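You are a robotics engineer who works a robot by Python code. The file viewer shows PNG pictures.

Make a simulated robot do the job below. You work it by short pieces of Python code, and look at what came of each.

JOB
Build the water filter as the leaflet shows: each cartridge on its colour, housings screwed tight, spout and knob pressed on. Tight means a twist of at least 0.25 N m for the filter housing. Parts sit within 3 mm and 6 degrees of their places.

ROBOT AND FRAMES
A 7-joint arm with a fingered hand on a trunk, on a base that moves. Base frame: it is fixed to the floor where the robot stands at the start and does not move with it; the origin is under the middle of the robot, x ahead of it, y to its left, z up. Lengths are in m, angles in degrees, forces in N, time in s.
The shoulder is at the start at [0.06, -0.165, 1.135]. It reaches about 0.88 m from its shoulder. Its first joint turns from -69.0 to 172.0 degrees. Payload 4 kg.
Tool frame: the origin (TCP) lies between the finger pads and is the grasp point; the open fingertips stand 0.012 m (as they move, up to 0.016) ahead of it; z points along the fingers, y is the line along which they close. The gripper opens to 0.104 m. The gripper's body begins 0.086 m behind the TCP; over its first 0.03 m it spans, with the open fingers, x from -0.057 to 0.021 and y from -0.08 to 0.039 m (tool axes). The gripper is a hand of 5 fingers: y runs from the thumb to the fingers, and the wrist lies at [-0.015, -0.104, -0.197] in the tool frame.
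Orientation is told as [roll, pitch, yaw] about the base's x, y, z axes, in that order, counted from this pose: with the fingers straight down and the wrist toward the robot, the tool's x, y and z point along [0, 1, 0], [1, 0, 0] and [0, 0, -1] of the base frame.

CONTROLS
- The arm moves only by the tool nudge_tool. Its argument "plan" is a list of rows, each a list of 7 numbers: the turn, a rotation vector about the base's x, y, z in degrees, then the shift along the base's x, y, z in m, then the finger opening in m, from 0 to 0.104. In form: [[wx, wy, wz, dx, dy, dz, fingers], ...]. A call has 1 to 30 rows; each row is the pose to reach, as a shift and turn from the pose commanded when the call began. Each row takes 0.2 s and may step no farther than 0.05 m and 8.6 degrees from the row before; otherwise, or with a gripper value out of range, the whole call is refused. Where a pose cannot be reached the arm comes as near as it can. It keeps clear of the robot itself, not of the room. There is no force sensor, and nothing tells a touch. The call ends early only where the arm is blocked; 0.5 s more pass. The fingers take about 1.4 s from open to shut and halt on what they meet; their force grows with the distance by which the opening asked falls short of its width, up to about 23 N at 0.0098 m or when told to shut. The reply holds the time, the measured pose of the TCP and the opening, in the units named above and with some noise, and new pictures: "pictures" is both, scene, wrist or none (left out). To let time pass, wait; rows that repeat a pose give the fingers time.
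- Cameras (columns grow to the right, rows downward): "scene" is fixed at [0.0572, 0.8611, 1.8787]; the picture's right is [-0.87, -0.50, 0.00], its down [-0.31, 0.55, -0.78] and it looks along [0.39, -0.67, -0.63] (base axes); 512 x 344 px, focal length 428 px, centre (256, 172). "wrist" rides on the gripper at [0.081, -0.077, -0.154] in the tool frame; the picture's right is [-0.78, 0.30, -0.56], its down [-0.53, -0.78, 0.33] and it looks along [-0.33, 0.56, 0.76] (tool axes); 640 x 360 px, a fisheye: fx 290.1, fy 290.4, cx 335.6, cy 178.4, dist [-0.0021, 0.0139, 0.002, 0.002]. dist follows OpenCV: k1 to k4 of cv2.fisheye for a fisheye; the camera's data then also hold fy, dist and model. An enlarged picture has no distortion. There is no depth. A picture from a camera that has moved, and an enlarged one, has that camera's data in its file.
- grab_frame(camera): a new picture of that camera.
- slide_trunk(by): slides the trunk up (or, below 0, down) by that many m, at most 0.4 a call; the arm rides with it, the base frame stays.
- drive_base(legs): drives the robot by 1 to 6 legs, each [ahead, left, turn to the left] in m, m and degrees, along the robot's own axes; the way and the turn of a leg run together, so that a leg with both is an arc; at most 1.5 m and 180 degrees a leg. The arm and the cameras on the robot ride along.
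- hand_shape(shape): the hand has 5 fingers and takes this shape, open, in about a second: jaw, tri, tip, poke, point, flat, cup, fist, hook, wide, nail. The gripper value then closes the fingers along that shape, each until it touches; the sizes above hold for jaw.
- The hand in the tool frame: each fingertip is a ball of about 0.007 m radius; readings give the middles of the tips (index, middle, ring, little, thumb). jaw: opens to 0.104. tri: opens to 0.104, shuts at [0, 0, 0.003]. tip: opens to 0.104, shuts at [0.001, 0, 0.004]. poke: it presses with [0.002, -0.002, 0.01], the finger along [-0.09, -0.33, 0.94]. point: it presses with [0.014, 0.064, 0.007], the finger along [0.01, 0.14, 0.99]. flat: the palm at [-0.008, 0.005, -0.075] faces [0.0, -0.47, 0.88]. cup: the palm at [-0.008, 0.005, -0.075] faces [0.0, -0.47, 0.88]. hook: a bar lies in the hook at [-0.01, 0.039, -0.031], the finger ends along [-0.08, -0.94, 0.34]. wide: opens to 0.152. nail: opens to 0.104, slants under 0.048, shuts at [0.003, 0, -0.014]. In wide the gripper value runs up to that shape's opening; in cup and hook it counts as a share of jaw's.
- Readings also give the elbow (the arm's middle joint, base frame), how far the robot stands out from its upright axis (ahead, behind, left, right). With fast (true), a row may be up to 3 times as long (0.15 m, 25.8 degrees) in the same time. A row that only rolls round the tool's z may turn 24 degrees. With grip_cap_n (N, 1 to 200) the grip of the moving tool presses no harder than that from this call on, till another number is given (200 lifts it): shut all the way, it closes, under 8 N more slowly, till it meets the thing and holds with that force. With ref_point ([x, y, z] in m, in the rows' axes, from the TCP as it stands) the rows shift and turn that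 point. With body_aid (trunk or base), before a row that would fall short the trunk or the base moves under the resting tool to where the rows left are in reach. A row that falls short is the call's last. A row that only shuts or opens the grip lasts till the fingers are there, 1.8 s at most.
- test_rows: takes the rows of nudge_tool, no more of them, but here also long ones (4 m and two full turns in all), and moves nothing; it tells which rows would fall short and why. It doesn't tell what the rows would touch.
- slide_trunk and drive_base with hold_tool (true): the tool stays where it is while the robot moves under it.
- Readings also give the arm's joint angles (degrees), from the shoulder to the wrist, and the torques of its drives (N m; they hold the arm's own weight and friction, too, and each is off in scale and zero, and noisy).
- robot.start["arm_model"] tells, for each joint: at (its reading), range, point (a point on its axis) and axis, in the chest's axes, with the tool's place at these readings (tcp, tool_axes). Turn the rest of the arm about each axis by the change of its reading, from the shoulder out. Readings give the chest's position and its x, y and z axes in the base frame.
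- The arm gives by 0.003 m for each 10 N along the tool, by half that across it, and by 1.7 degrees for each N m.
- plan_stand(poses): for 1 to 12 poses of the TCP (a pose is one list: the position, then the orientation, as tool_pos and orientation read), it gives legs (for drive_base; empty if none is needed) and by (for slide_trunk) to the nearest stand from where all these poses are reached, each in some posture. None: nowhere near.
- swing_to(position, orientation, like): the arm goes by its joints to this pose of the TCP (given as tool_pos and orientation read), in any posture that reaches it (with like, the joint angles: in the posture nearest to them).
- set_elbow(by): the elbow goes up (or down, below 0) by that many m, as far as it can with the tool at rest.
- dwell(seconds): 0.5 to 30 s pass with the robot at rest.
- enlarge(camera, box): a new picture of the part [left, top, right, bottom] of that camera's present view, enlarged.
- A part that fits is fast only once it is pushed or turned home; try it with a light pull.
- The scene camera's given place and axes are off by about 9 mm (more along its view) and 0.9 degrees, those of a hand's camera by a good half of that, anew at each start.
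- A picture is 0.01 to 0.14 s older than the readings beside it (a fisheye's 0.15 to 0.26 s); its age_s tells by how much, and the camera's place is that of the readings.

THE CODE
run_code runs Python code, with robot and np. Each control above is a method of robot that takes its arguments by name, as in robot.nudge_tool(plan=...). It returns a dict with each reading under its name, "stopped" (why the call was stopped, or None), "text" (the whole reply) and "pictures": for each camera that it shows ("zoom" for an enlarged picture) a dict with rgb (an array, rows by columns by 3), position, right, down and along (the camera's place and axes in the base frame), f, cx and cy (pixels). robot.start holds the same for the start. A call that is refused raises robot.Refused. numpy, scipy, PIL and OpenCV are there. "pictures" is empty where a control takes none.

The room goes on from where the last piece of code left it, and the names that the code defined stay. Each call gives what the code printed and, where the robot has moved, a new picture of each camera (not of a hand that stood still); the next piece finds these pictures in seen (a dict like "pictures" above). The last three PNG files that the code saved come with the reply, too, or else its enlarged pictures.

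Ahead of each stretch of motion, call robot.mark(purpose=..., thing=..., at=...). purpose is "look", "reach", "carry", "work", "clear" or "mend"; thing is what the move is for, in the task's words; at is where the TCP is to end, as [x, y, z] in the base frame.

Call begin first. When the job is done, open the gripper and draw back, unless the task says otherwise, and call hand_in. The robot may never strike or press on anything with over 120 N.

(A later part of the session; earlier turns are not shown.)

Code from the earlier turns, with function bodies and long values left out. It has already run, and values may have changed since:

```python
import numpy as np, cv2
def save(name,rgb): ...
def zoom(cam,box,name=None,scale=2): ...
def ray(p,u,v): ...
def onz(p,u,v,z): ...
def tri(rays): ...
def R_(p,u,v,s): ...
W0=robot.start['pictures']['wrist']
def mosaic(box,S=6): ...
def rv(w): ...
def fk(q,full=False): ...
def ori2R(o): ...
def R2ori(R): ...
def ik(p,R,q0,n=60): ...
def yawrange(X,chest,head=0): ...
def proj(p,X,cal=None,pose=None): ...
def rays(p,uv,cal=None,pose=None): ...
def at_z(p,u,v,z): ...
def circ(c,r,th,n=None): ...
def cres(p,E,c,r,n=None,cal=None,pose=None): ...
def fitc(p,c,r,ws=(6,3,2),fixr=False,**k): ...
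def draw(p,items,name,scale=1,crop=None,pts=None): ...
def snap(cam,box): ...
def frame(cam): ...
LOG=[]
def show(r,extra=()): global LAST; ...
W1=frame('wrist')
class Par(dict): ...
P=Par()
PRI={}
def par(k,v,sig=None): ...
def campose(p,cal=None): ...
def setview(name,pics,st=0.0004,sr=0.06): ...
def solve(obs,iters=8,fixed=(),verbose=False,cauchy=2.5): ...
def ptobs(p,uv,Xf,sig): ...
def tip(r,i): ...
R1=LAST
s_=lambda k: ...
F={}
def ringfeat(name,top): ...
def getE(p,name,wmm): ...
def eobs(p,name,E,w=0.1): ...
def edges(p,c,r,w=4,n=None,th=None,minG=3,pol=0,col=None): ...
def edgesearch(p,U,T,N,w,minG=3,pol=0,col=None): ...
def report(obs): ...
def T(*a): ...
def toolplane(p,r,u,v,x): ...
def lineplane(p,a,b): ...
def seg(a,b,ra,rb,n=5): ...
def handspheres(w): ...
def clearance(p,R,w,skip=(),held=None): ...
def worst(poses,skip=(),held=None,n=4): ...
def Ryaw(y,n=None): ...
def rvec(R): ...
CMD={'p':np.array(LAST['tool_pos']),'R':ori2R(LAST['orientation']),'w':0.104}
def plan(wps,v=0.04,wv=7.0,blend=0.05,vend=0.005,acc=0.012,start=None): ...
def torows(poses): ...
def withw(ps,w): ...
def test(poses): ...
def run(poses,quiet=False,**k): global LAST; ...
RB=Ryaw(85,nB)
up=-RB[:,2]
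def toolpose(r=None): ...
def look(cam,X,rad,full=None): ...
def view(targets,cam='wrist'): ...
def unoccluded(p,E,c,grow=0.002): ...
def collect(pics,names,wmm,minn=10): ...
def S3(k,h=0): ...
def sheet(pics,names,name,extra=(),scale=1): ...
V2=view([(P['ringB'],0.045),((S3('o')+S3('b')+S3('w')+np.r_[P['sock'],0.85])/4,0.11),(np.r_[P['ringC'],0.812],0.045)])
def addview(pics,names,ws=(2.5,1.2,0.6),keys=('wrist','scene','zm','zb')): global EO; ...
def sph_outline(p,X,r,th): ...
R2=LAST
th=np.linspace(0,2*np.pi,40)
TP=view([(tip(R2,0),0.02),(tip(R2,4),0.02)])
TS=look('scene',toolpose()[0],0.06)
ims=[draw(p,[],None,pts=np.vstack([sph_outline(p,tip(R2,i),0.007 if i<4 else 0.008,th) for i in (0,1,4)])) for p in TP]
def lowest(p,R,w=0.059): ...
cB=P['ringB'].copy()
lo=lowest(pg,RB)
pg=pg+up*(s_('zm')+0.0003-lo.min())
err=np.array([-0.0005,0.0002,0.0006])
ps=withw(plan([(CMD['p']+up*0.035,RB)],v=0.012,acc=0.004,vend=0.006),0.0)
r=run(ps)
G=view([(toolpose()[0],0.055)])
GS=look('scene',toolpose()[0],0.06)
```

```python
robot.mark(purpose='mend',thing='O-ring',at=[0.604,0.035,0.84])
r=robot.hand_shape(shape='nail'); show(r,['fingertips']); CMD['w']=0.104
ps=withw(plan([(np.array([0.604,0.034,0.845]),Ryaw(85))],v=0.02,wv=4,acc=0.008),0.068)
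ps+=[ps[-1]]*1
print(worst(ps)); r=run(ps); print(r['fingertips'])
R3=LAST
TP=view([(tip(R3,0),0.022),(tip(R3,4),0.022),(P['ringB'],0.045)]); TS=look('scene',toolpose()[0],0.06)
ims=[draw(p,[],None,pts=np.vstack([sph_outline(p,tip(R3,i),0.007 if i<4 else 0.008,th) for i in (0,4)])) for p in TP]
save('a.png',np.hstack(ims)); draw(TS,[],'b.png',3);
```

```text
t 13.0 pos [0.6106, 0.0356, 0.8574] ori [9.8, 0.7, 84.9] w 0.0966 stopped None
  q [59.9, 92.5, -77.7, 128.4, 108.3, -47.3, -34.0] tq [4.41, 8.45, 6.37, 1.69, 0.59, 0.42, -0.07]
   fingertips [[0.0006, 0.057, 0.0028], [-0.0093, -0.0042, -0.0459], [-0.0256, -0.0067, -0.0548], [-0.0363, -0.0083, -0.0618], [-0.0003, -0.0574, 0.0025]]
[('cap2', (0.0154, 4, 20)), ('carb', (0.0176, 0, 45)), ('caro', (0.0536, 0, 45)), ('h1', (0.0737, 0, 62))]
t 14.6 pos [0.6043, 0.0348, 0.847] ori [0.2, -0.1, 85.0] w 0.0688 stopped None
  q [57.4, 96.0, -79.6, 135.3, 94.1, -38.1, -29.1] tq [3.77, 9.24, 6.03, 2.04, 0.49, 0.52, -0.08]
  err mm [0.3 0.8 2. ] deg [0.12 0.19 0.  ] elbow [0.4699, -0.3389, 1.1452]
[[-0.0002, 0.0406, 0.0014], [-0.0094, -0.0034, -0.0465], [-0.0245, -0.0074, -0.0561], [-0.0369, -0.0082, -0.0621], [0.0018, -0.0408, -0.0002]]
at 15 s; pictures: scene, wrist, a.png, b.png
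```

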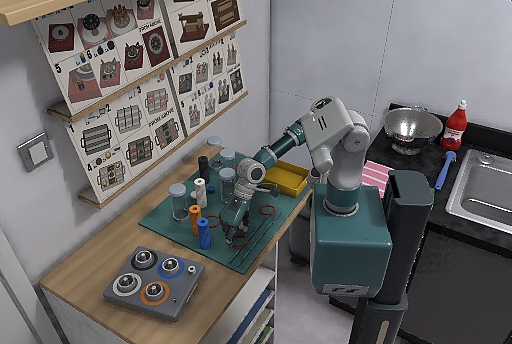

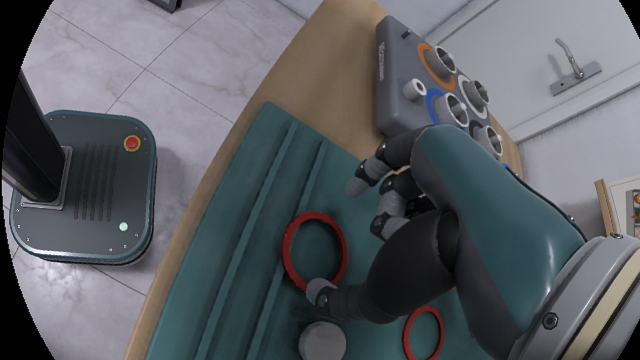

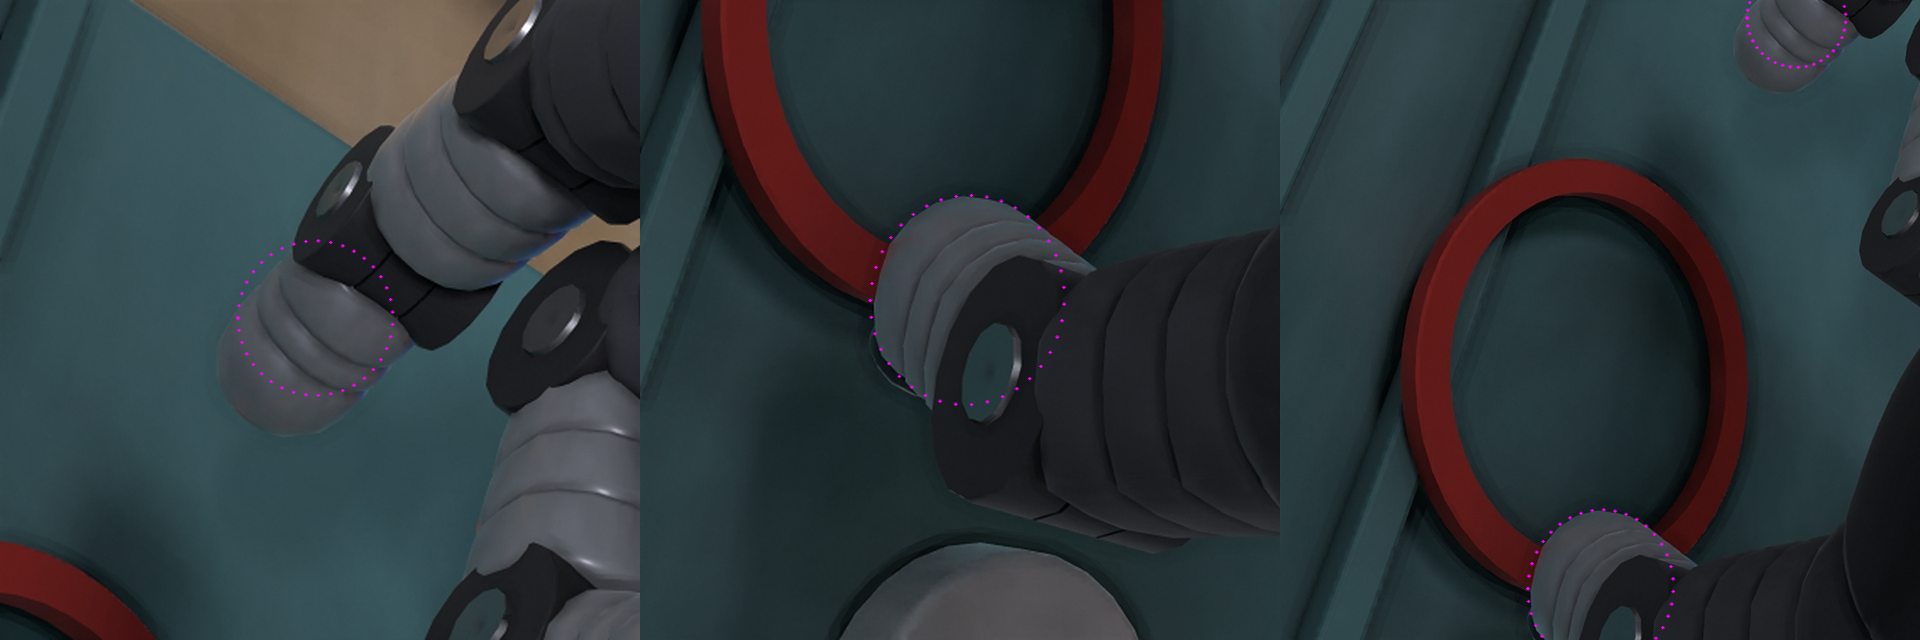

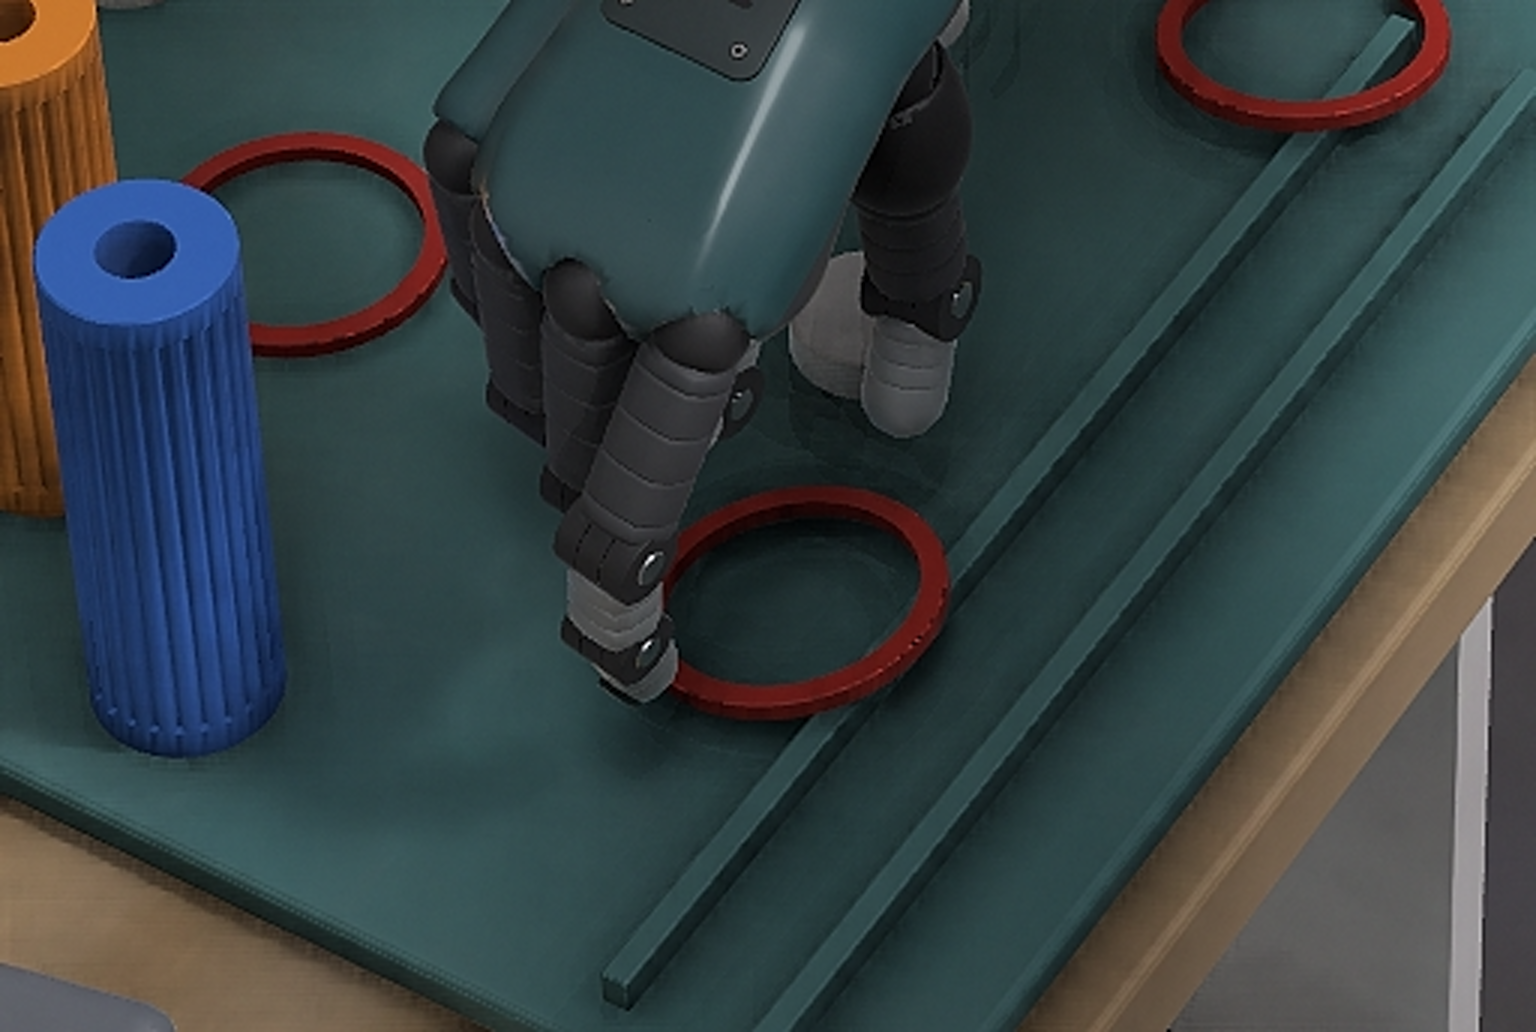

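```python
def rest(t=0.5):
    r=robot.dwell(seconds=t); show(r); print('  err mm',np.round((np.array(r['tool_pos'])-CMD['p'])*1000,1),np.round(np.degrees(rvec(ori2R(r['orientation'])@CMD['R'].T)),2),r['fingertips']); return r
R3=rest()
TP=view([(tip(R3,0),0.022),(tip(R3,4),0.022),(P['ringB'],0.045),((S3('o')+S3('b')+S3('w')+np.r_[P['sock'],0.85])/4,0.11)]); TS=look('scene',toolpose()[0]-[0,0,.015],0.06)
par('ringB2',P['ringB']-[0,0.002,0]); par('ringnB2',P['ringnB'],0.2); ringfeat('rE',lambda:(P['ringB2'],P['ringnB2']))
nm=[n for n in F if n[:2]=='rE']
for w in (3,1.5,0.6):
    N=collect([TP[2],TS],nm,w); solve(N,fixed=[k for k in P if k not in('ringB2','ringnB2')],cauchy=1.5)
sd=addview(TP[2:]+[TS],nm+['coloo','colio','colow','coliw','socko','socki','proo','colob','colib'],ws=(1.2,0.6),keys=('wrist','scene','zm','zb','ringB2','ringnB2'))
ims=[draw(p,[F[n][0]() for n in nm],None,pts=np.vstack([sph_outline(p,tip(R3,i),0.007 if i<4 else 0.008,th) for i in (0,4)])) for p in TP[:3]]
save('a.png',np.hstack(ims)); draw(TS,[F[n][0]() for n in nm],'b.png',3,pts=np.vstack([sph_outline(TS,tip(R3,i),0.007 if i<4 else 0.008,th) for i in (0,4)]));
```

```text
t 15.1 pos [0.6045, 0.0348, 0.8471] ori [0.2, -0.1, 85.0] w 0.067 stopped None
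  q [57.4, 96.0, -79.6, 135.3, 94.2, -38.2, -29.2] tq [3.87, 8.61, 5.91, 2.21, 0.41, 0.52, -0.04]
  err mm [0.5 0.8 2.1] [0.12 0.19 0.  ] [[-0.0002, 0.0406, 0.0014], [-0.0089, -0.0029, -0.0471], [-0.0245, -0.0074, -0.0561], [-0.0369, -0.0082, -0.0621], [0.0021, -0.042, -0.0009]]
{'s': (42, 0.116), 'v0': (40, 0.121), 'v1': (66, 0.1), 'v2': (17, 0.086), 'v7': (13, 0.101)}
wrist [-0.0009 -0.0008  0.0047 -0.0043 -0.0057 -0.0017] [0.0007 0.0008 0.0008 0.0014 0.0011 0.0017]
scene [-0.0021 -0.0088  0.0183  0.0152  0.002   0.0135] [0.0025 0.0011 0.0021 0.0006 0.0018 0.0014]
zm [0.8103] [0.0012]
zb [0.84] [0.0012]
ringB2 [0.6058 0.0269 0.8186] [0.0007 0.0007 0.0012]
ringnB2 [ 0.1711 -0.002 ] [0.0042 0.0045]
v7 [-0.0003  0.0002  0.      0.0008  0.0001  0.0012] [0.0003 0.0003 0.0003 0.0008 0.0008 0.0007]
at 15 s; pictures: scene, wrist, a.png, b.png
```

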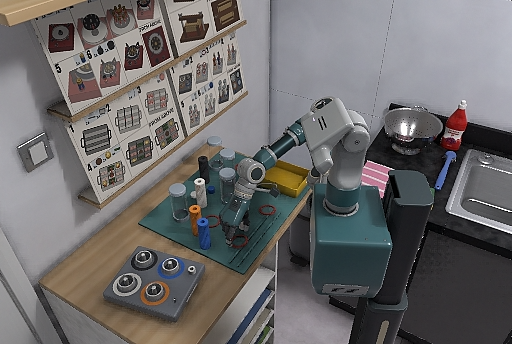

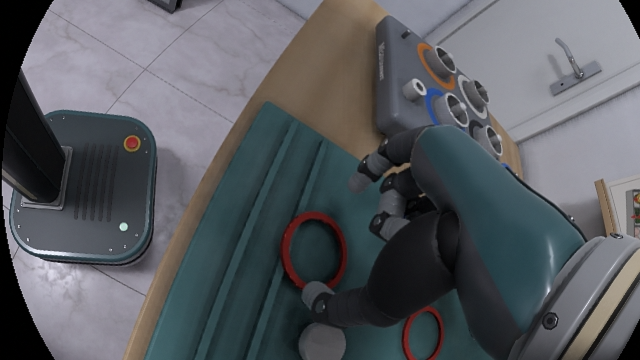

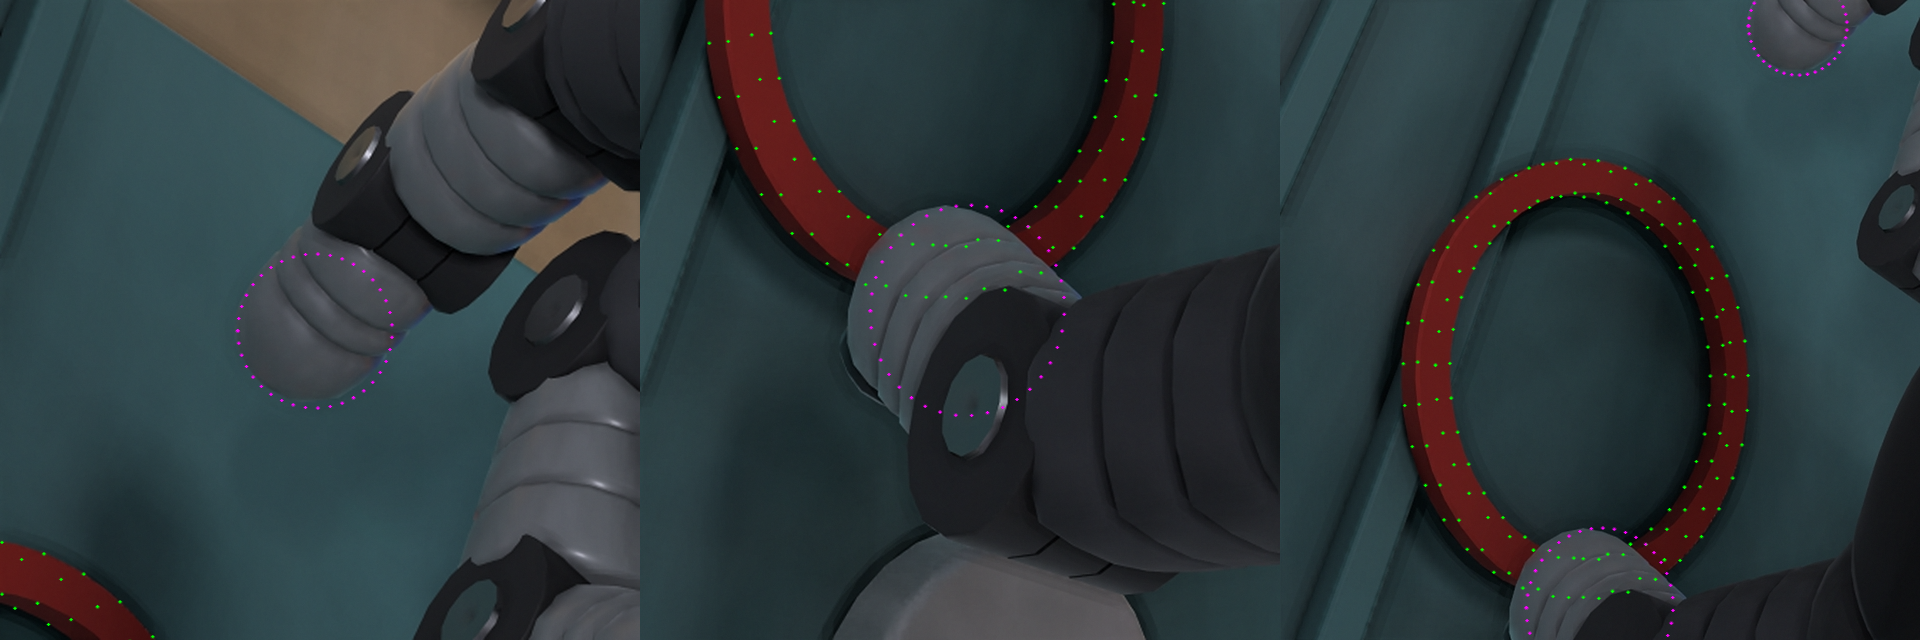

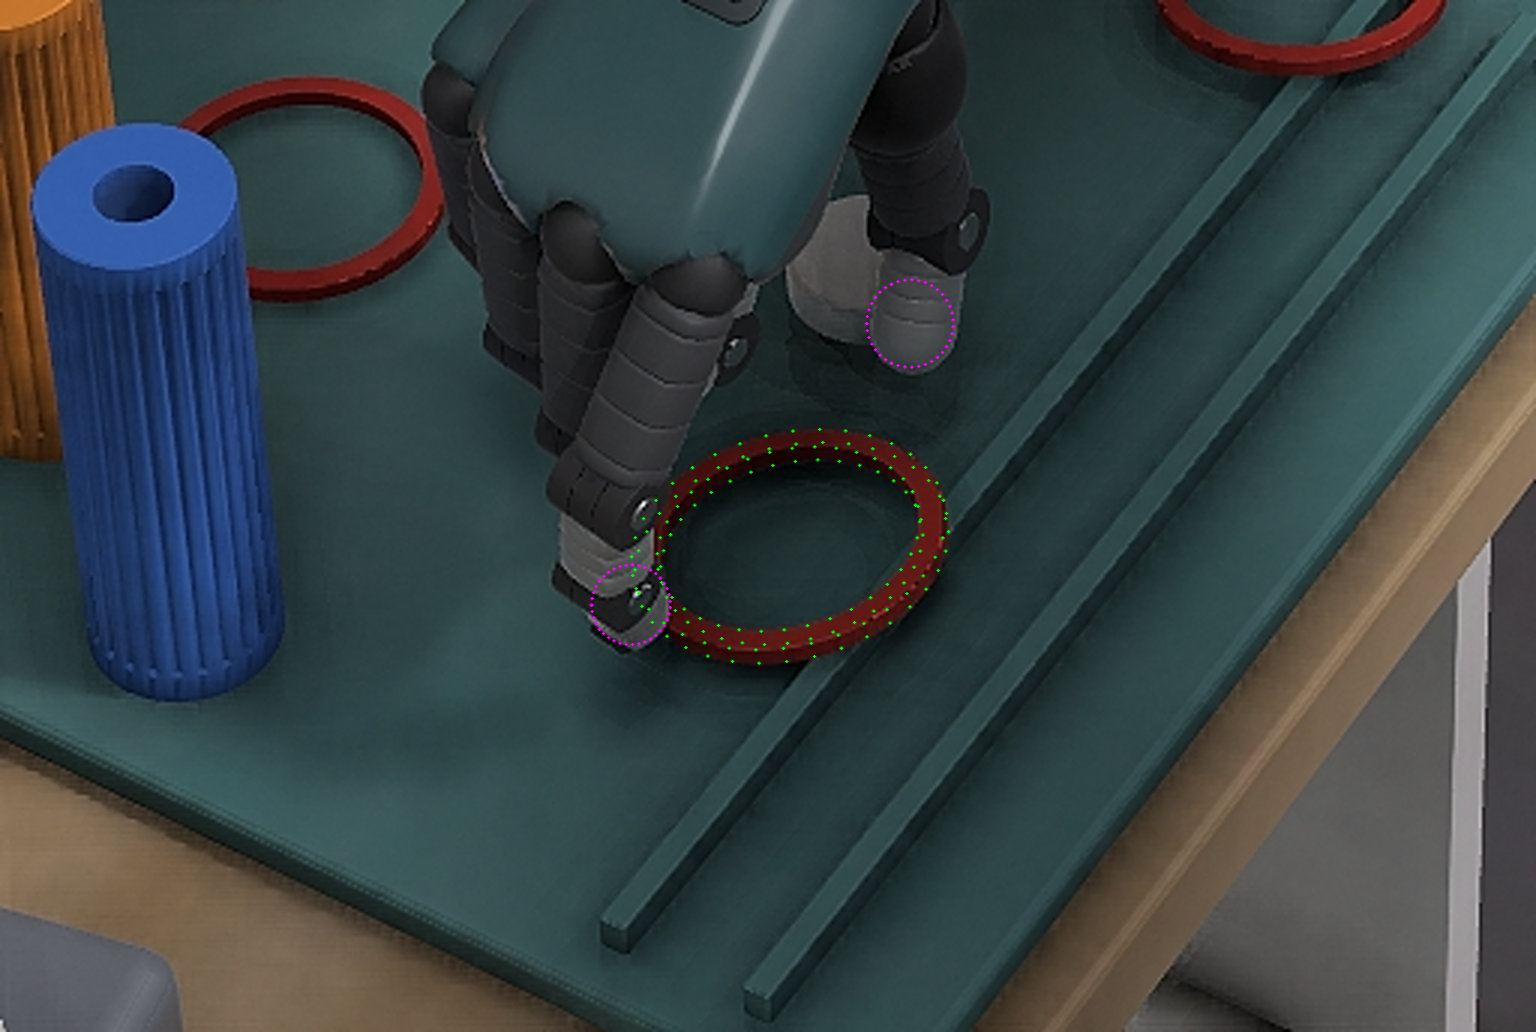

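```python
r=robot.hand_shape(shape='tip'); show(r,['fingertips']); CMD['w']=0.104
cB=P['ringB2'].copy(); RB=Ryaw(88)
err=np.array([0.0003,0.0008,0.0020])
pg=np.array([cB[0]-0.0008,cB[1]+0.0005,s_('zm')+0.0115])
p1=pg-err+[0,0,0.018]
ps=withw(plan([(p1,RB)],v=0.005,wv=1.5,acc=0.003,vend=0.003),0.067)+withw([(p1,RB)],0.067)+withw(plan([(pg-err+[0,0,0.002],RB)],v=0.006,acc=0.003,vend=0.002,start=(p1,RB)),0.067)
print(len(ps),worst(ps)); r=run(ps,grip_cap_n=12); print(r['fingertips'])
R3=LAST
TP=view([(tip(R3,0),0.022),(tip(R3,4),0.022),(P['ringB2'],0.05)]); TS=look('scene',toolpose()[0]-[0,0,.005],0.06)
ims=[draw(p,[F[n][0]() for n in nm],None,pts=np.vstack([sph_outline(p,tip(R3,i),0.007 if i<4 else 0.008,th) for i in (0,4)])) for p in TP[:3]]
save('a.png',np.hstack(ims)); draw(TS,[],'b.png',3);
```

```text
t 16.0 pos [0.6045, 0.0348, 0.8471] ori [0.2, -0.1, 85.0] w 0.0943 stopped None
  q [57.4, 96.0, -79.6, 135.3, 94.2, -38.2, -29.2] tq [3.52, 8.65, 6.09, 2.09, 0.38, 0.52, -0.04]
   fingertips [[-0.0004, 0.0569, 0.0033], [-0.0089, -0.0029, -0.0471], [-0.0245, -0.0074, -0.0561], [-0.0369, -0.0082, -0.0621], [0.0009, -0.0581, 0.0019]]
9 [('cap2', (0.0042, 8, 20)), ('carb', (0.0289, 0, 45)), ('h1', (0.0673, 8, 62)), ('caro', (0.0708, 0, 45))]
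t 18.2 pos [0.6051, 0.0264, 0.8244] ori [0.2, 0.0, 87.7] w 0.0695 stopped None
  q [55.2, 95.0, -81.7, 132.4, 96.2, -36.3, -36.6] tq [3.36, 9.3, 5.86, 2.39, 0.32, 0.56, -0.05]
  err mm [ 0.4 -0.2  2.6] deg [ 0.01  0.2  -0.3 ] elbow [0.4742, -0.3354, 1.1453]
[[0.0002, 0.0404, 0.0044], [-0.0089, -0.0029, -0.0471], [-0.0245, -0.0074, -0.0561], [-0.0369, -0.0082, -0.0621], [0.0, -0.0416, 0.0024]]
at 18 s; pictures: scene, wrist, a.png, b.png
```

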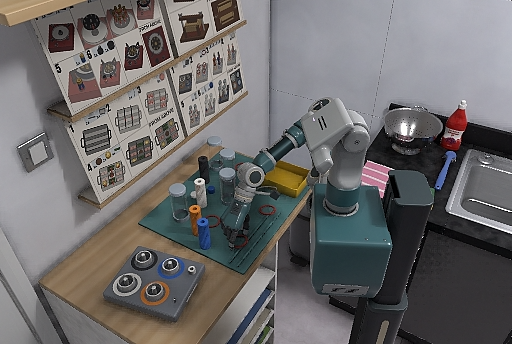

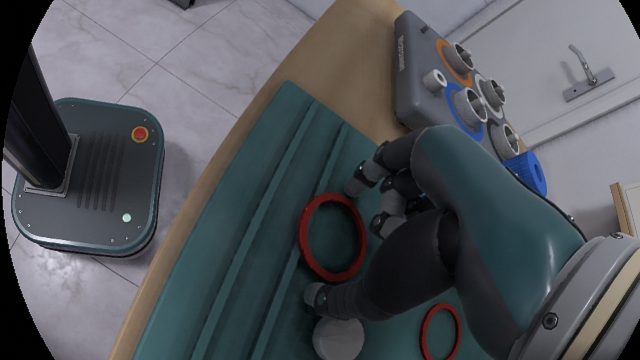

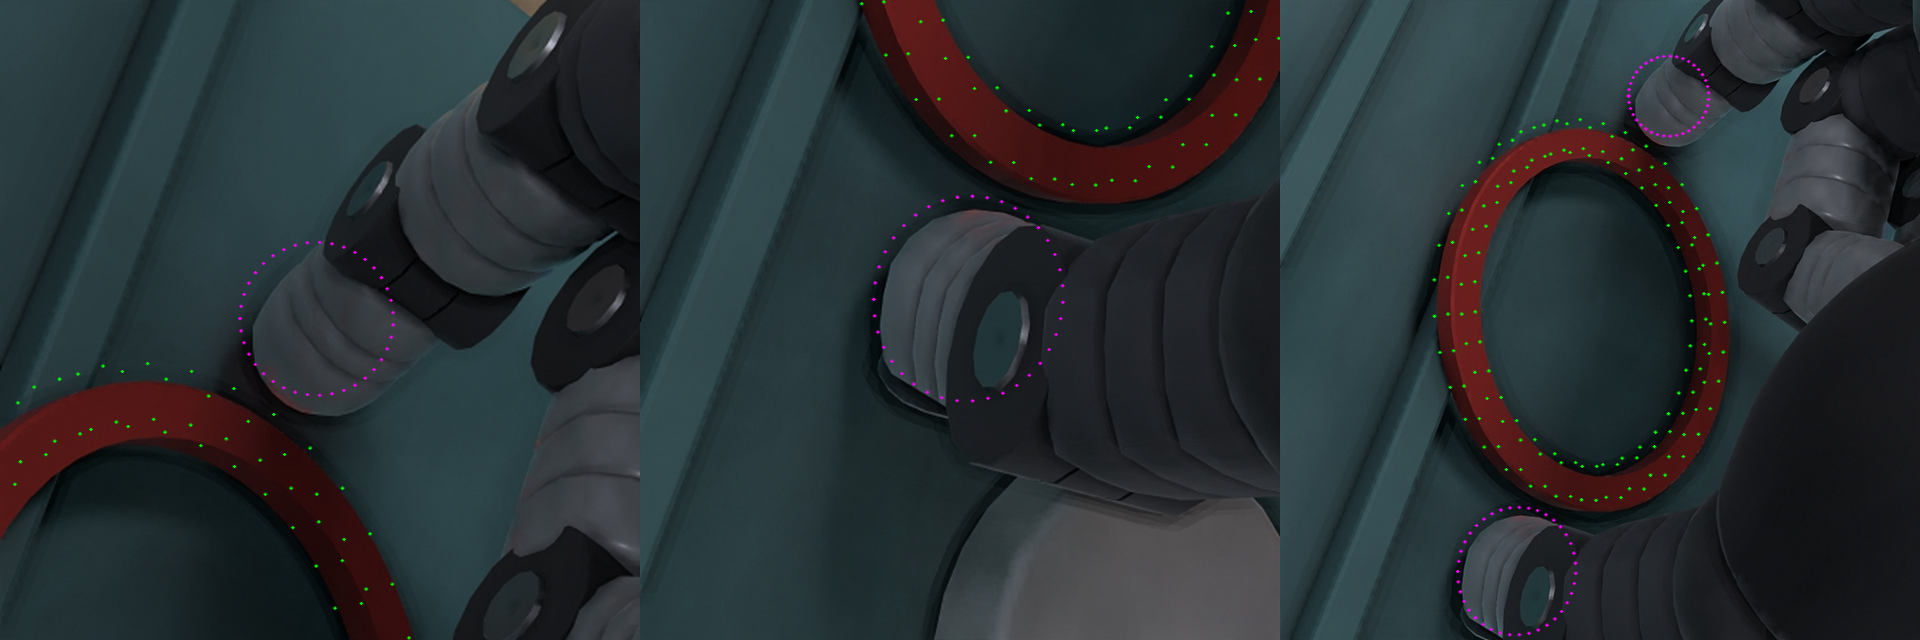

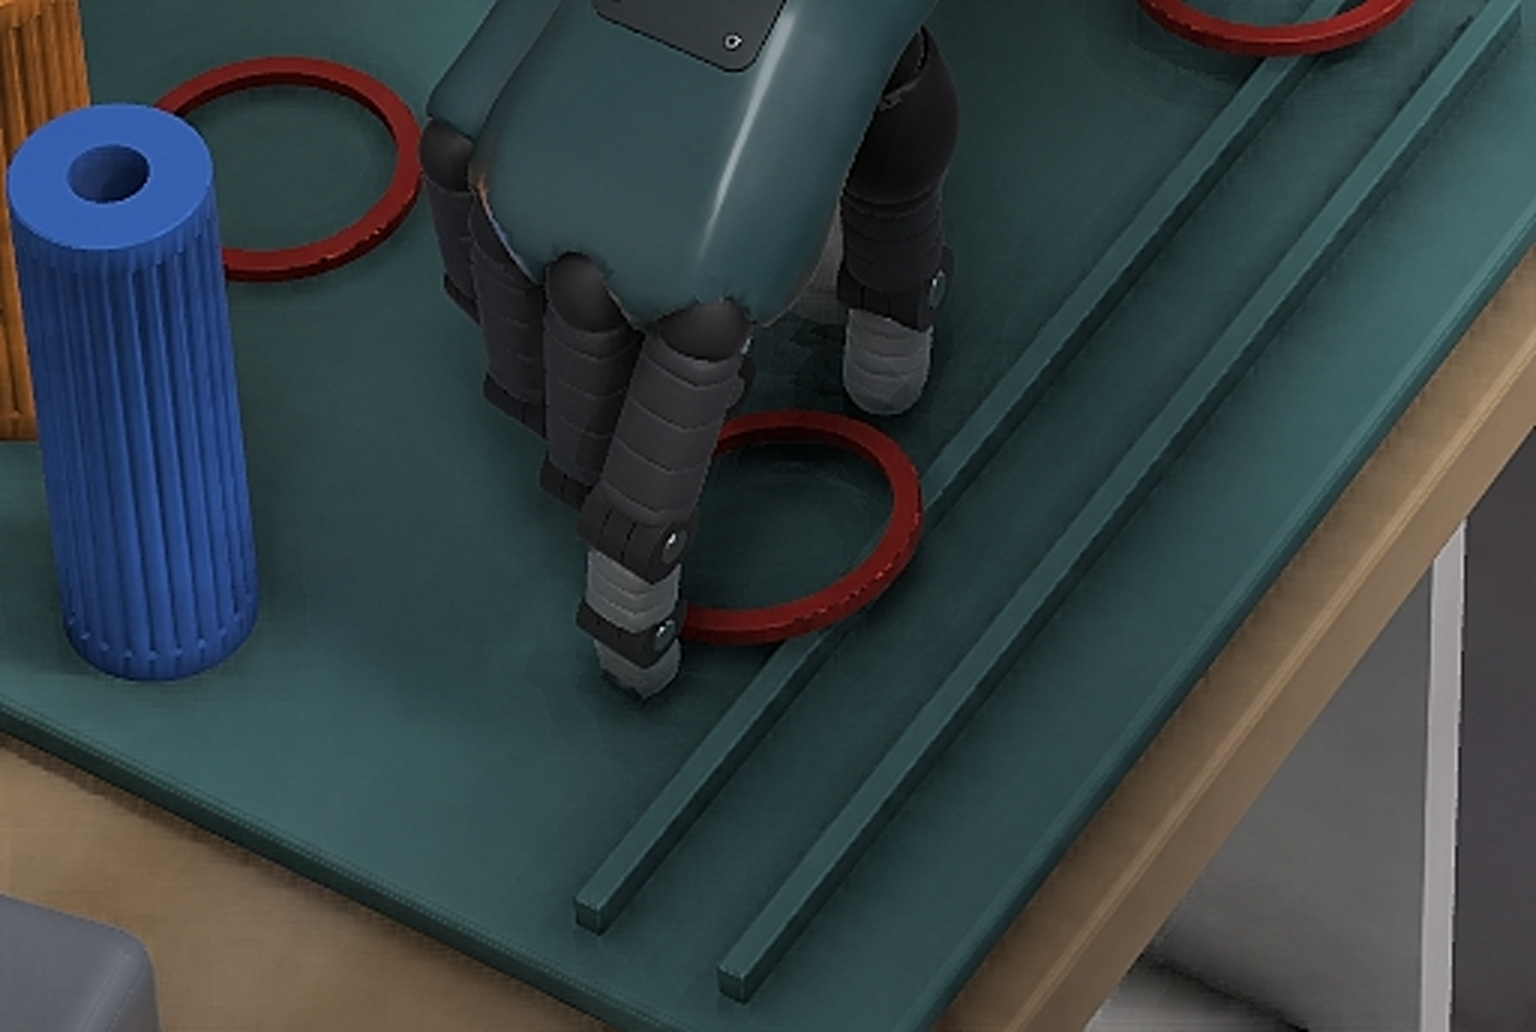

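```python
def camtool(p):
    tp,tR,_=p['tool']; return tR.T@(p['position']-tp), np.degrees(rvec(tR.T@p['_R']))
for p in (V2[0],TP[0],TP[2]): print(camtool(p),p['age_s'])
def fitring(pics,c0,n0,ws=(3,1.5,0.6),name='tmp',sigc=0.01,sign=0.2):
    par(name,c0,sigc); par(name+'n',n0,sign); ringfeat(name,lambda:(P[name],P[name+'n'])); nm=[name+s for s in('of','on','if','in')]
    for w in ws:
        N=collect(pics,nm,w,6); sd=solve(N,fixed=[k for k in P if k not in(name,name+'n')],cauchy=1.5)
    report(N); print(P[name],P[name+'n'],sd[name]); return P[name].copy(),P[name+'n'].copy()
print(P['ringB2'])
fitring([TS],P['ringB2'],P['ringnB2'],sigc=[.01,.01,1e-5]); fitring([TP[2]],P['ringB2'],P['ringnB2'],sigc=[.01,.01,1e-5]); fitring([TP[2]],P['ringB2'],P['ringnB2'])
X=view([((S3('o')+S3('b')+S3('w')+np.r_[P['sock'],0.85])/4,0.11),(np.r_[P['ringC'],0.812],0.045)])
sheet(X,[n for n in F if n[:3] in('col','soc','pro') or n[:2]=='rC'],'a.png')
```

```text
(array([ 0.0814, -0.0768, -0.1548]), array([-38.5106,  38.6318, 143.6062])) 0.186
(array([ 0.0821, -0.0771, -0.1538]), array([-38.6912,  38.3565, 143.6749])) 0.165
(array([ 0.0821, -0.0771, -0.1538]), array([-38.6912,  38.3565, 143.6749])) 0.165
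[0.6058 0.0269 0.8186]
{'s': (4, 0.143)}
[0.6057 0.027  0.8186] [0.1775 0.0007] [0.0003 0.0003 0.    ]
{'v8': (4, 0.053)}
[0.6071 0.0258 0.8186] [ 0.1691 -0.0007] [0.0001 0.0001 0.    ]
{'v8': (4, 0.059)}
[0.6069 0.0256 0.8191] [0.1714 0.0021] [0.0003 0.0004 0.0007]
at 18 s; pictures: a.png
```

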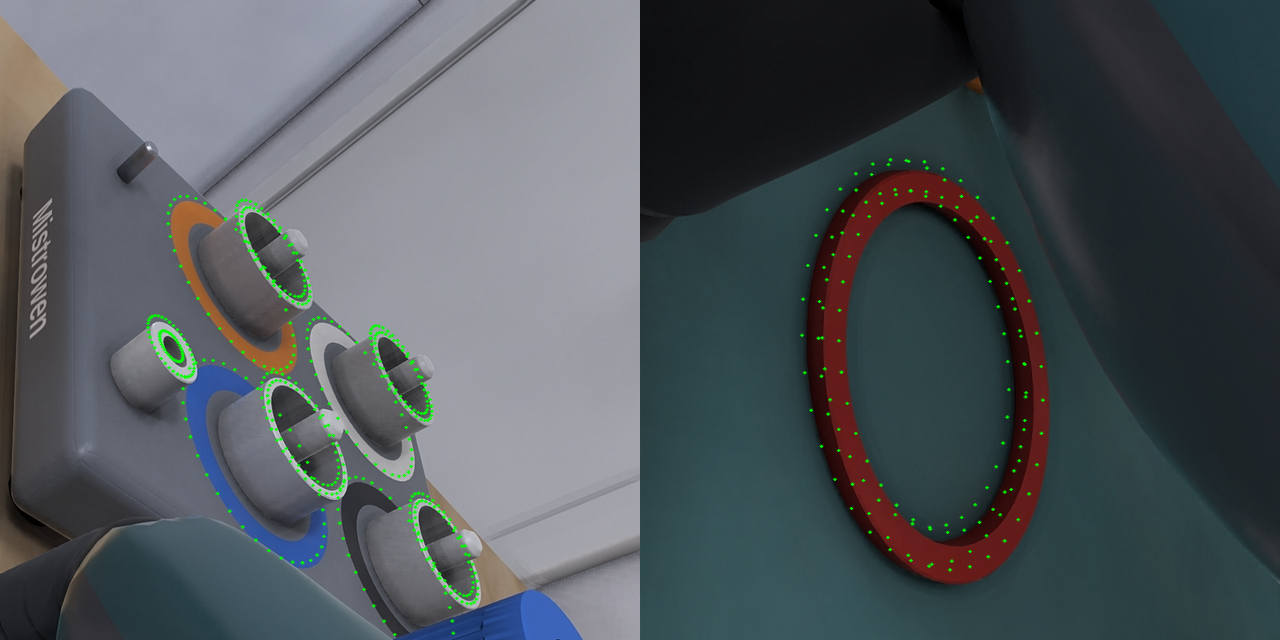

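```python
print(camtool(X[0]),X[0]['position'],TP[0]['position'])
R3=rest()
X=view([((S3('o')+S3('b')+S3('w')+np.r_[P['sock'],0.85])/4,0.11),(P['ringB2'],0.05)]); print(camtool(X[0]),X[0]['position'])
sheet(X,[n for n in F if n[:3] in('col','soc','pro') or n[:2]=='rE'],'a.png')
```

```text
(array([ 0.0821, -0.0771, -0.1538]), array([-38.6912,  38.3565, 143.6749])) [ 0.5205 -0.0474  0.9785] [ 0.5205 -0.0474  0.9785]
t 18.7 pos [0.6031, 0.0271, 0.8237] ori [0.2, 0.0, 87.7] w 0.0695 stopped None
  q [55.1, 95.0, -81.7, 132.5, 95.9, -36.1, -36.3] tq [3.57, 9.51, 6.06, 2.6, 0.48, 0.48, -0.06]
  err mm [-1.6  0.5  1.9] [ 0.01  0.2  -0.3 ] [[0.0002, 0.0404, 0.0044], [-0.0089, -0.0029, -0.0471], [-0.0245, -0.0074, -0.0561], [-0.0369, -0.0082, -0.0621], [0.0, -0.0416, 0.0024]]
Traceback (most recent call last):
  File "code29", line 4, in <module>
    X=view([((S3('o')+S3('b')+S3('w')+np.r_[P['sock'],0.85])/4,0.11),(P['ringB2'],0.05)]); print(camtool(X[0]),X[0]['position'])
                                                                                                 ~~~~~~~^^^^^^
  File "code28", line 3, in camtool
    tp,tR,_=p['tool']; return tR.T@(p['position']-tp), np.degrees(rvec(tR.T@p['_R']))
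                                                                            ~^^^^^^
KeyError: '_R'
at 19 s; pictures: scene, wrist, 124_zoom.png, 125_zoom.png
```

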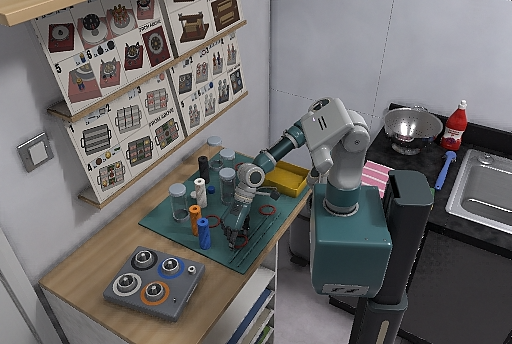

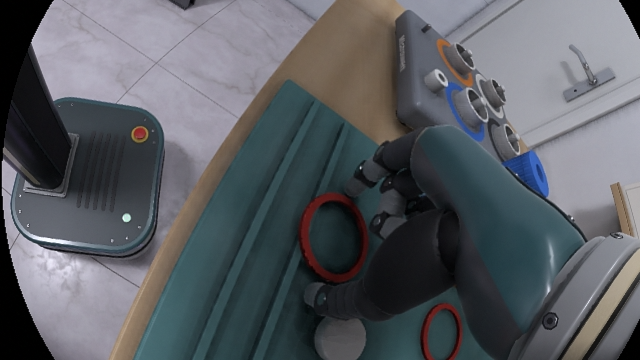

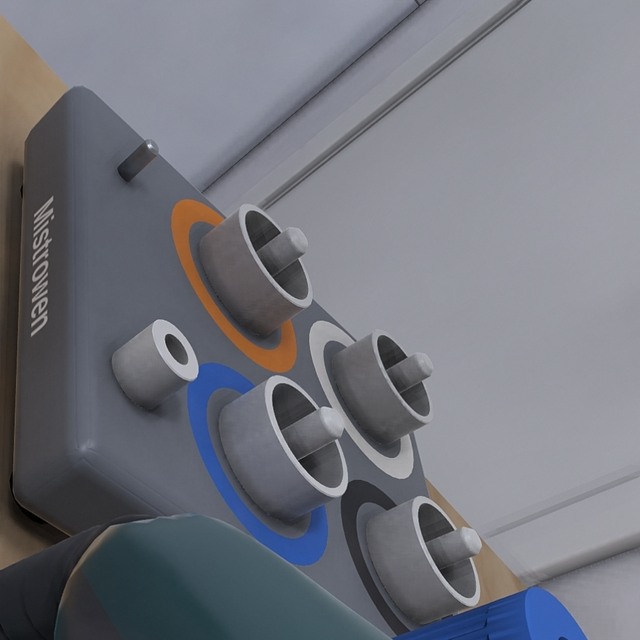

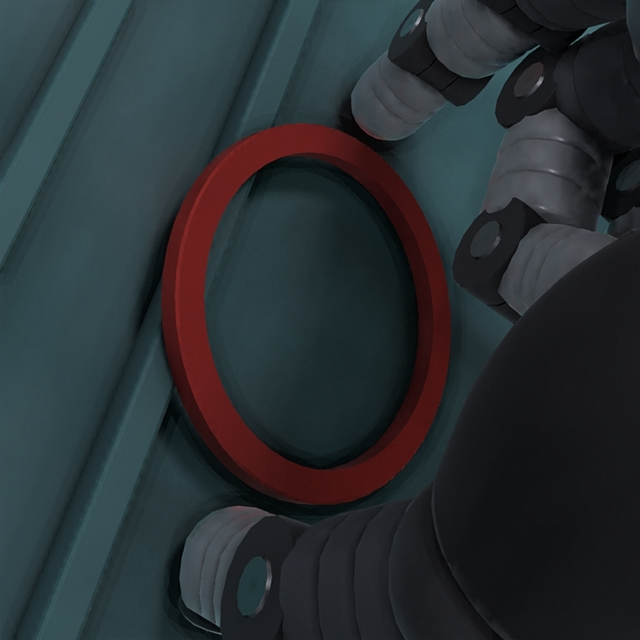

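```python
def camtool(p):
    campose(p); tp,tR,_=p['tool']; return tR.T@(p['position']-tp), np.degrees(rvec(tR.T@p['_R']))
print(camtool(X[0]),X[0]['position'])
fitring([X[1]],P['ringB2'],P['ringnB2'])
sheet(X,[n for n in F if n[:3] in('col','soc','pro') or n[:2]=='rE'],'a.png')
for l in LOG[-9:]:
    ch=np.array(l['chest position']); CR=np.array(l['chest axes']).T; p,R=fk(l['joint angles']); print(l['time_s'],(ch+CR@p-l['tool_pos'])*1000,np.degrees(rvec(CR@R@ori2R(l['orientation']).T)),ch,l['robot x, y, heading'],l['trunk travel left (down, up)'])
```

```text
(array([ 0.0802, -0.0768, -0.1538]), array([-38.5528,  38.4413, 143.6941])) [ 0.5204 -0.0464  0.9778]
{'v10': (4, 0.061)}
[0.6069 0.0263 0.8198] [0.1752 0.0022] [0.0004 0.0005 0.0009]
8.6 [-1.2777  3.759   0.3693] [-0.1946 -0.1034  0.0995] [0.2152 0.0968 1.1346] [0.2112, 0.0986, 24.9] [-0.63, 0.28]
10.3 [-0.5997  4.071   0.7145] [-0.1274 -0.0714  0.1025] [0.2152 0.0973 1.1346] [0.2112, 0.0987, 24.9] [-0.63, 0.28]
11.8 [-2.1867  3.2456  0.1948] [-0.1473 -0.1605  0.1799] [0.2156 0.0968 1.1345] [0.2112, 0.0986, 24.9] [-0.63, 0.28]
13.0 [-2.1867  3.2456  0.428 ] [-0.1549 -0.2627  0.1812] [0.2155 0.0968 1.1345] [0.2112, 0.0987, 24.9] [-0.63, 0.28]
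14.6 [-2.4064  3.7473  0.051 ] [-0.1417 -0.2006 -0.0525] [0.2154 0.0968 1.1345] [0.2112, 0.0986, 24.9] [-0.63, 0.28]
15.1 [-3.1055  3.5637 -0.1351] [-0.1926 -0.1268  0.0265] [0.2153 0.0968 1.1345] [0.2112, 0.0987, 24.9] [-0.63, 0.28]
16.0 [-3.1055  3.5637 -0.1351] [-0.1926 -0.1268  0.0265] [0.2153 0.0968 1.1345] [0.2112, 0.0987, 24.9] [-0.63, 0.28]
18.2 [-2.1869  3.8331 -0.5575] [-0.2674 -0.1174  0.0417] [0.2154 0.0968 1.1345] [0.2112, 0.0987, 24.9] [-0.63, 0.28]
18.7 [-0.352   3.5356 -0.053 ] [-0.221  -0.1861 -0.072 ] [0.2154 0.0968 1.1345] [0.2112, 0.0987, 24.9] [-0.63, 0.28]
at 19 s; pictures: a.png
```

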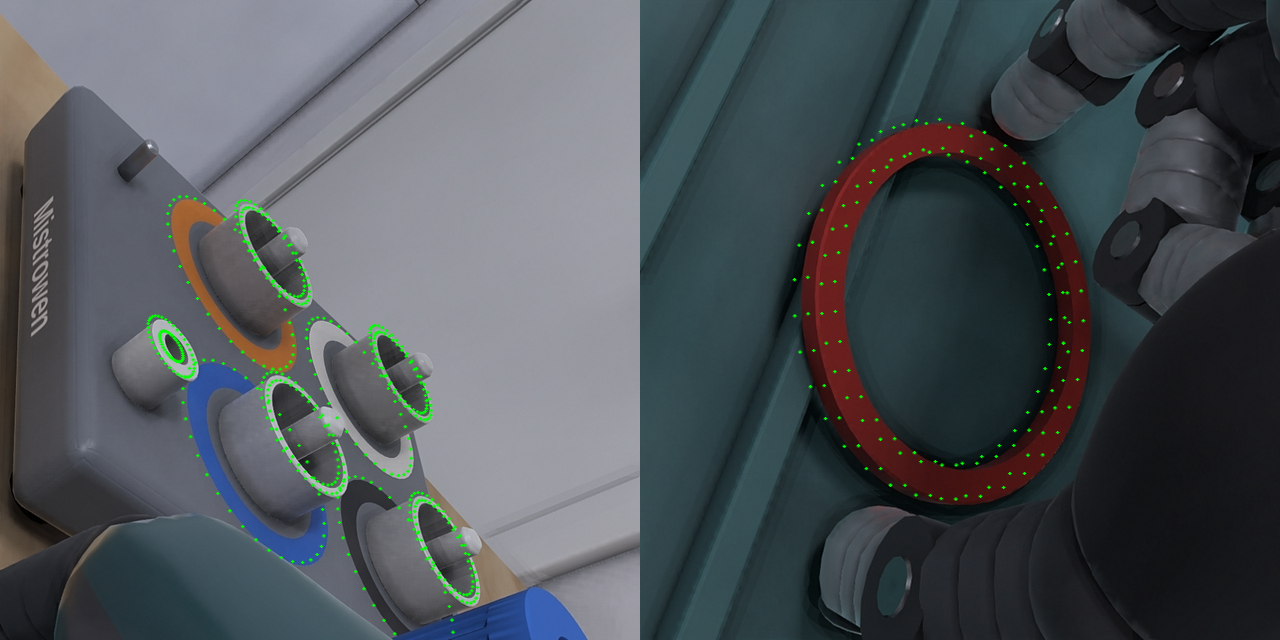

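```python
def setview(name,pics,st=0.0006,sr=0.18):
    if name not in P: par(name,np.zeros(6),[st]*3+[np.radians(sr)]*3)
    for p in pics: p['view']=name
for k in list(P):
    if k[0]=='v' and k[1:].isdigit(): PRI[k]=(np.zeros(6),np.array([.0006 if k!='v0' else .001]*3+[np.radians(0.18)]*3))
W0['tool']=(*toolpose(robot.start),0.104); W1['tool']=(*toolpose(R1),0.104)
CT=[camtool(p) for p in (W0,W1,V2[0],G[0],TP[0],X[0])]
for c in CT: print(c)
TCp=np.mean([c[0] for c in CT],0); TCR=rv(np.radians(np.mean([c[1] for c in CT],0))); print(TCp,TCR.T)
def vistool(p):
    o,R=campose(p); c=P['wrist']; Rt=R@rv(c[3:]).T@TCR.T
    return o-Rt@(TCp+TCR@c[:3]),Rt
BASE=[n for n in F if n[:3] in('col','soc','pro')]
sd=addview(X,nm+['coloo','colio','colow','coliw','socko','socki','proo','colob','colib'],ws=(2.5,1.2,0.6),keys=('wrist','scene','zm','zb','ringB2','ringnB2'))
vp,vR=vistool(X[1]); print(vp,R2ori(vR),'ring in tool',vR.T@(P['ringB2']-vp))
```

```text
(array([ 0.0824, -0.0782, -0.154 ]), array([-38.6925,  38.4908, 143.5806]))
(array([ 0.0808, -0.0767, -0.1544]), array([-38.5825,  38.6681, 143.6718]))
(array([ 0.0814, -0.0768, -0.1548]), array([-38.5106,  38.6318, 143.6062]))
(array([ 0.0817, -0.0775, -0.1534]), array([-38.65  ,  38.48  , 143.4335]))
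(array([ 0.0821, -0.0771, -0.1538]), array([-38.6912,  38.3565, 143.6749]))
(array([ 0.0802, -0.0768, -0.1538]), array([-38.5528,  38.4413, 143.6941]))
[ 0.0814 -0.0772 -0.154 ] [[-0.7761  0.296  -0.5569]
 [-0.5349 -0.7767  0.3326]
 [-0.3341  0.556   0.7611]]
{'s': (42, 0.116), 'v0': (40, 0.119), 'v1': (66, 0.1), 'v2': (17, 0.089), 'v7': (13, 0.1), 'v10': (13, 0.097)}
wrist [-0.0014 -0.0014  0.0046 -0.0034 -0.0054 -0.0023] [0.0007 0.0009 0.0009 0.0018 0.0016 0.0021]
scene [-0.0016 -0.0088  0.019   0.0152  0.0017  0.0132] [0.0027 0.0011 0.0023 0.0006 0.0019 0.0015]
zm [0.811] [0.0013]
zb [0.8406] [0.0012]
ringB2 [0.6055 0.0272 0.8192] [0.0008 0.0008 0.0013]
ringnB2 [ 0.1715 -0.0011] [0.0033 0.0035]
v10 [-0.0008  0.     -0.0005  0.0006 -0.0005  0.0013] [0.0004 0.0004 0.0004 0.0016 0.0017 0.0015]
[0.6035 0.0275 0.823 ] [ 0.2255  0.0286 87.725 ] ring in tool [-0.002  -0.0002  0.0038]
at 19 s; pictures: none, as the robot has not moved
```

```python
Rg=rv([np.radians(1.5),0,0])@CMD['R']; p=CMD['p']+[0.0006,0,-0.0008]
r=run([(p,Rg,0.067),(p,Rg,0.0)],grip_cap_n=5); print(r['fingertips'])
r=rest()
G=view([(toolpose()[0],0.055)]); GS=look('scene',toolpose()[0],0.06)
sheet(G+[GS],[],'a.png')
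def ring_in_tool(p,c0t=(0,0,0.005),n0=None,ws=(4,2,1,0.6)):
    vp,vR=vistool(p); n0=(-vR[:2,2] if n0 is None else n0)
    c,n=fitring([p],vp+vR@np.array(c0t),n0,ws=ws); nn=rv([-n[1],n[0],0])[:,2]
    ct=vR.T@(c-vp); nt=vR.T@nn; print('ring top centre in tool',ct,'normal',nt); return ct,nt
ring_in_tool(G[0],(-0.001,0,0.003),[0.17,0]);
```

```text
t 20.8 pos [0.6055, 0.0268, 0.8227] ori [-0.1, -1.2, 87.7] w 0.0542 stopped None
  q [54.8, 95.6, -82.2, 132.2, 97.8, -34.5, -39.0] tq [2.92, 8.34, 5.22, 2.85, 0.32, 0.37, 0.01]
  err mm [0.2 0.2 1.7] deg [-0.3  -0.14 -0.3 ] elbow [0.4728, -0.3364, 1.1465]
[[0.0015, 0.0293, 0.0042], [-0.0089, -0.0029, -0.0538], [-0.0248, -0.0074, -0.0628], [-0.0358, -0.0075, -0.0672], [0.0001, -0.0394, 0.0027]]
t 21.3 pos [0.6055, 0.0268, 0.8227] ori [-0.1, -1.2, 87.8] w 0.0542 stopped None
  q [54.8, 95.5, -82.2, 132.2, 97.8, -34.6, -38.9] tq [3.09, 8.52, 5.02, 2.67, 0.42, 0.41, -0.01]
  err mm [0.2 0.2 1.7] [-0.3  -0.14 -0.2 ] [[0.0015, 0.0293, 0.0042], [-0.0088, -0.0016, -0.0566], [-0.0246, -0.0057, -0.0639], [-0.036, -0.0057, -0.0693], [0.0001, -0.0394, 0.0027]]
{'v11': (4, 0.076)}
[0.6041 0.0232 0.8196] [ 0.1821 -0.006 ] [0.0005 0.0005 0.001 ]
ring top centre in tool [-0.0005 -0.0045  0.0022] normal [-0.1834  0.0205 -0.9828]
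at 21 s; pictures: scene, wrist, a.png
```

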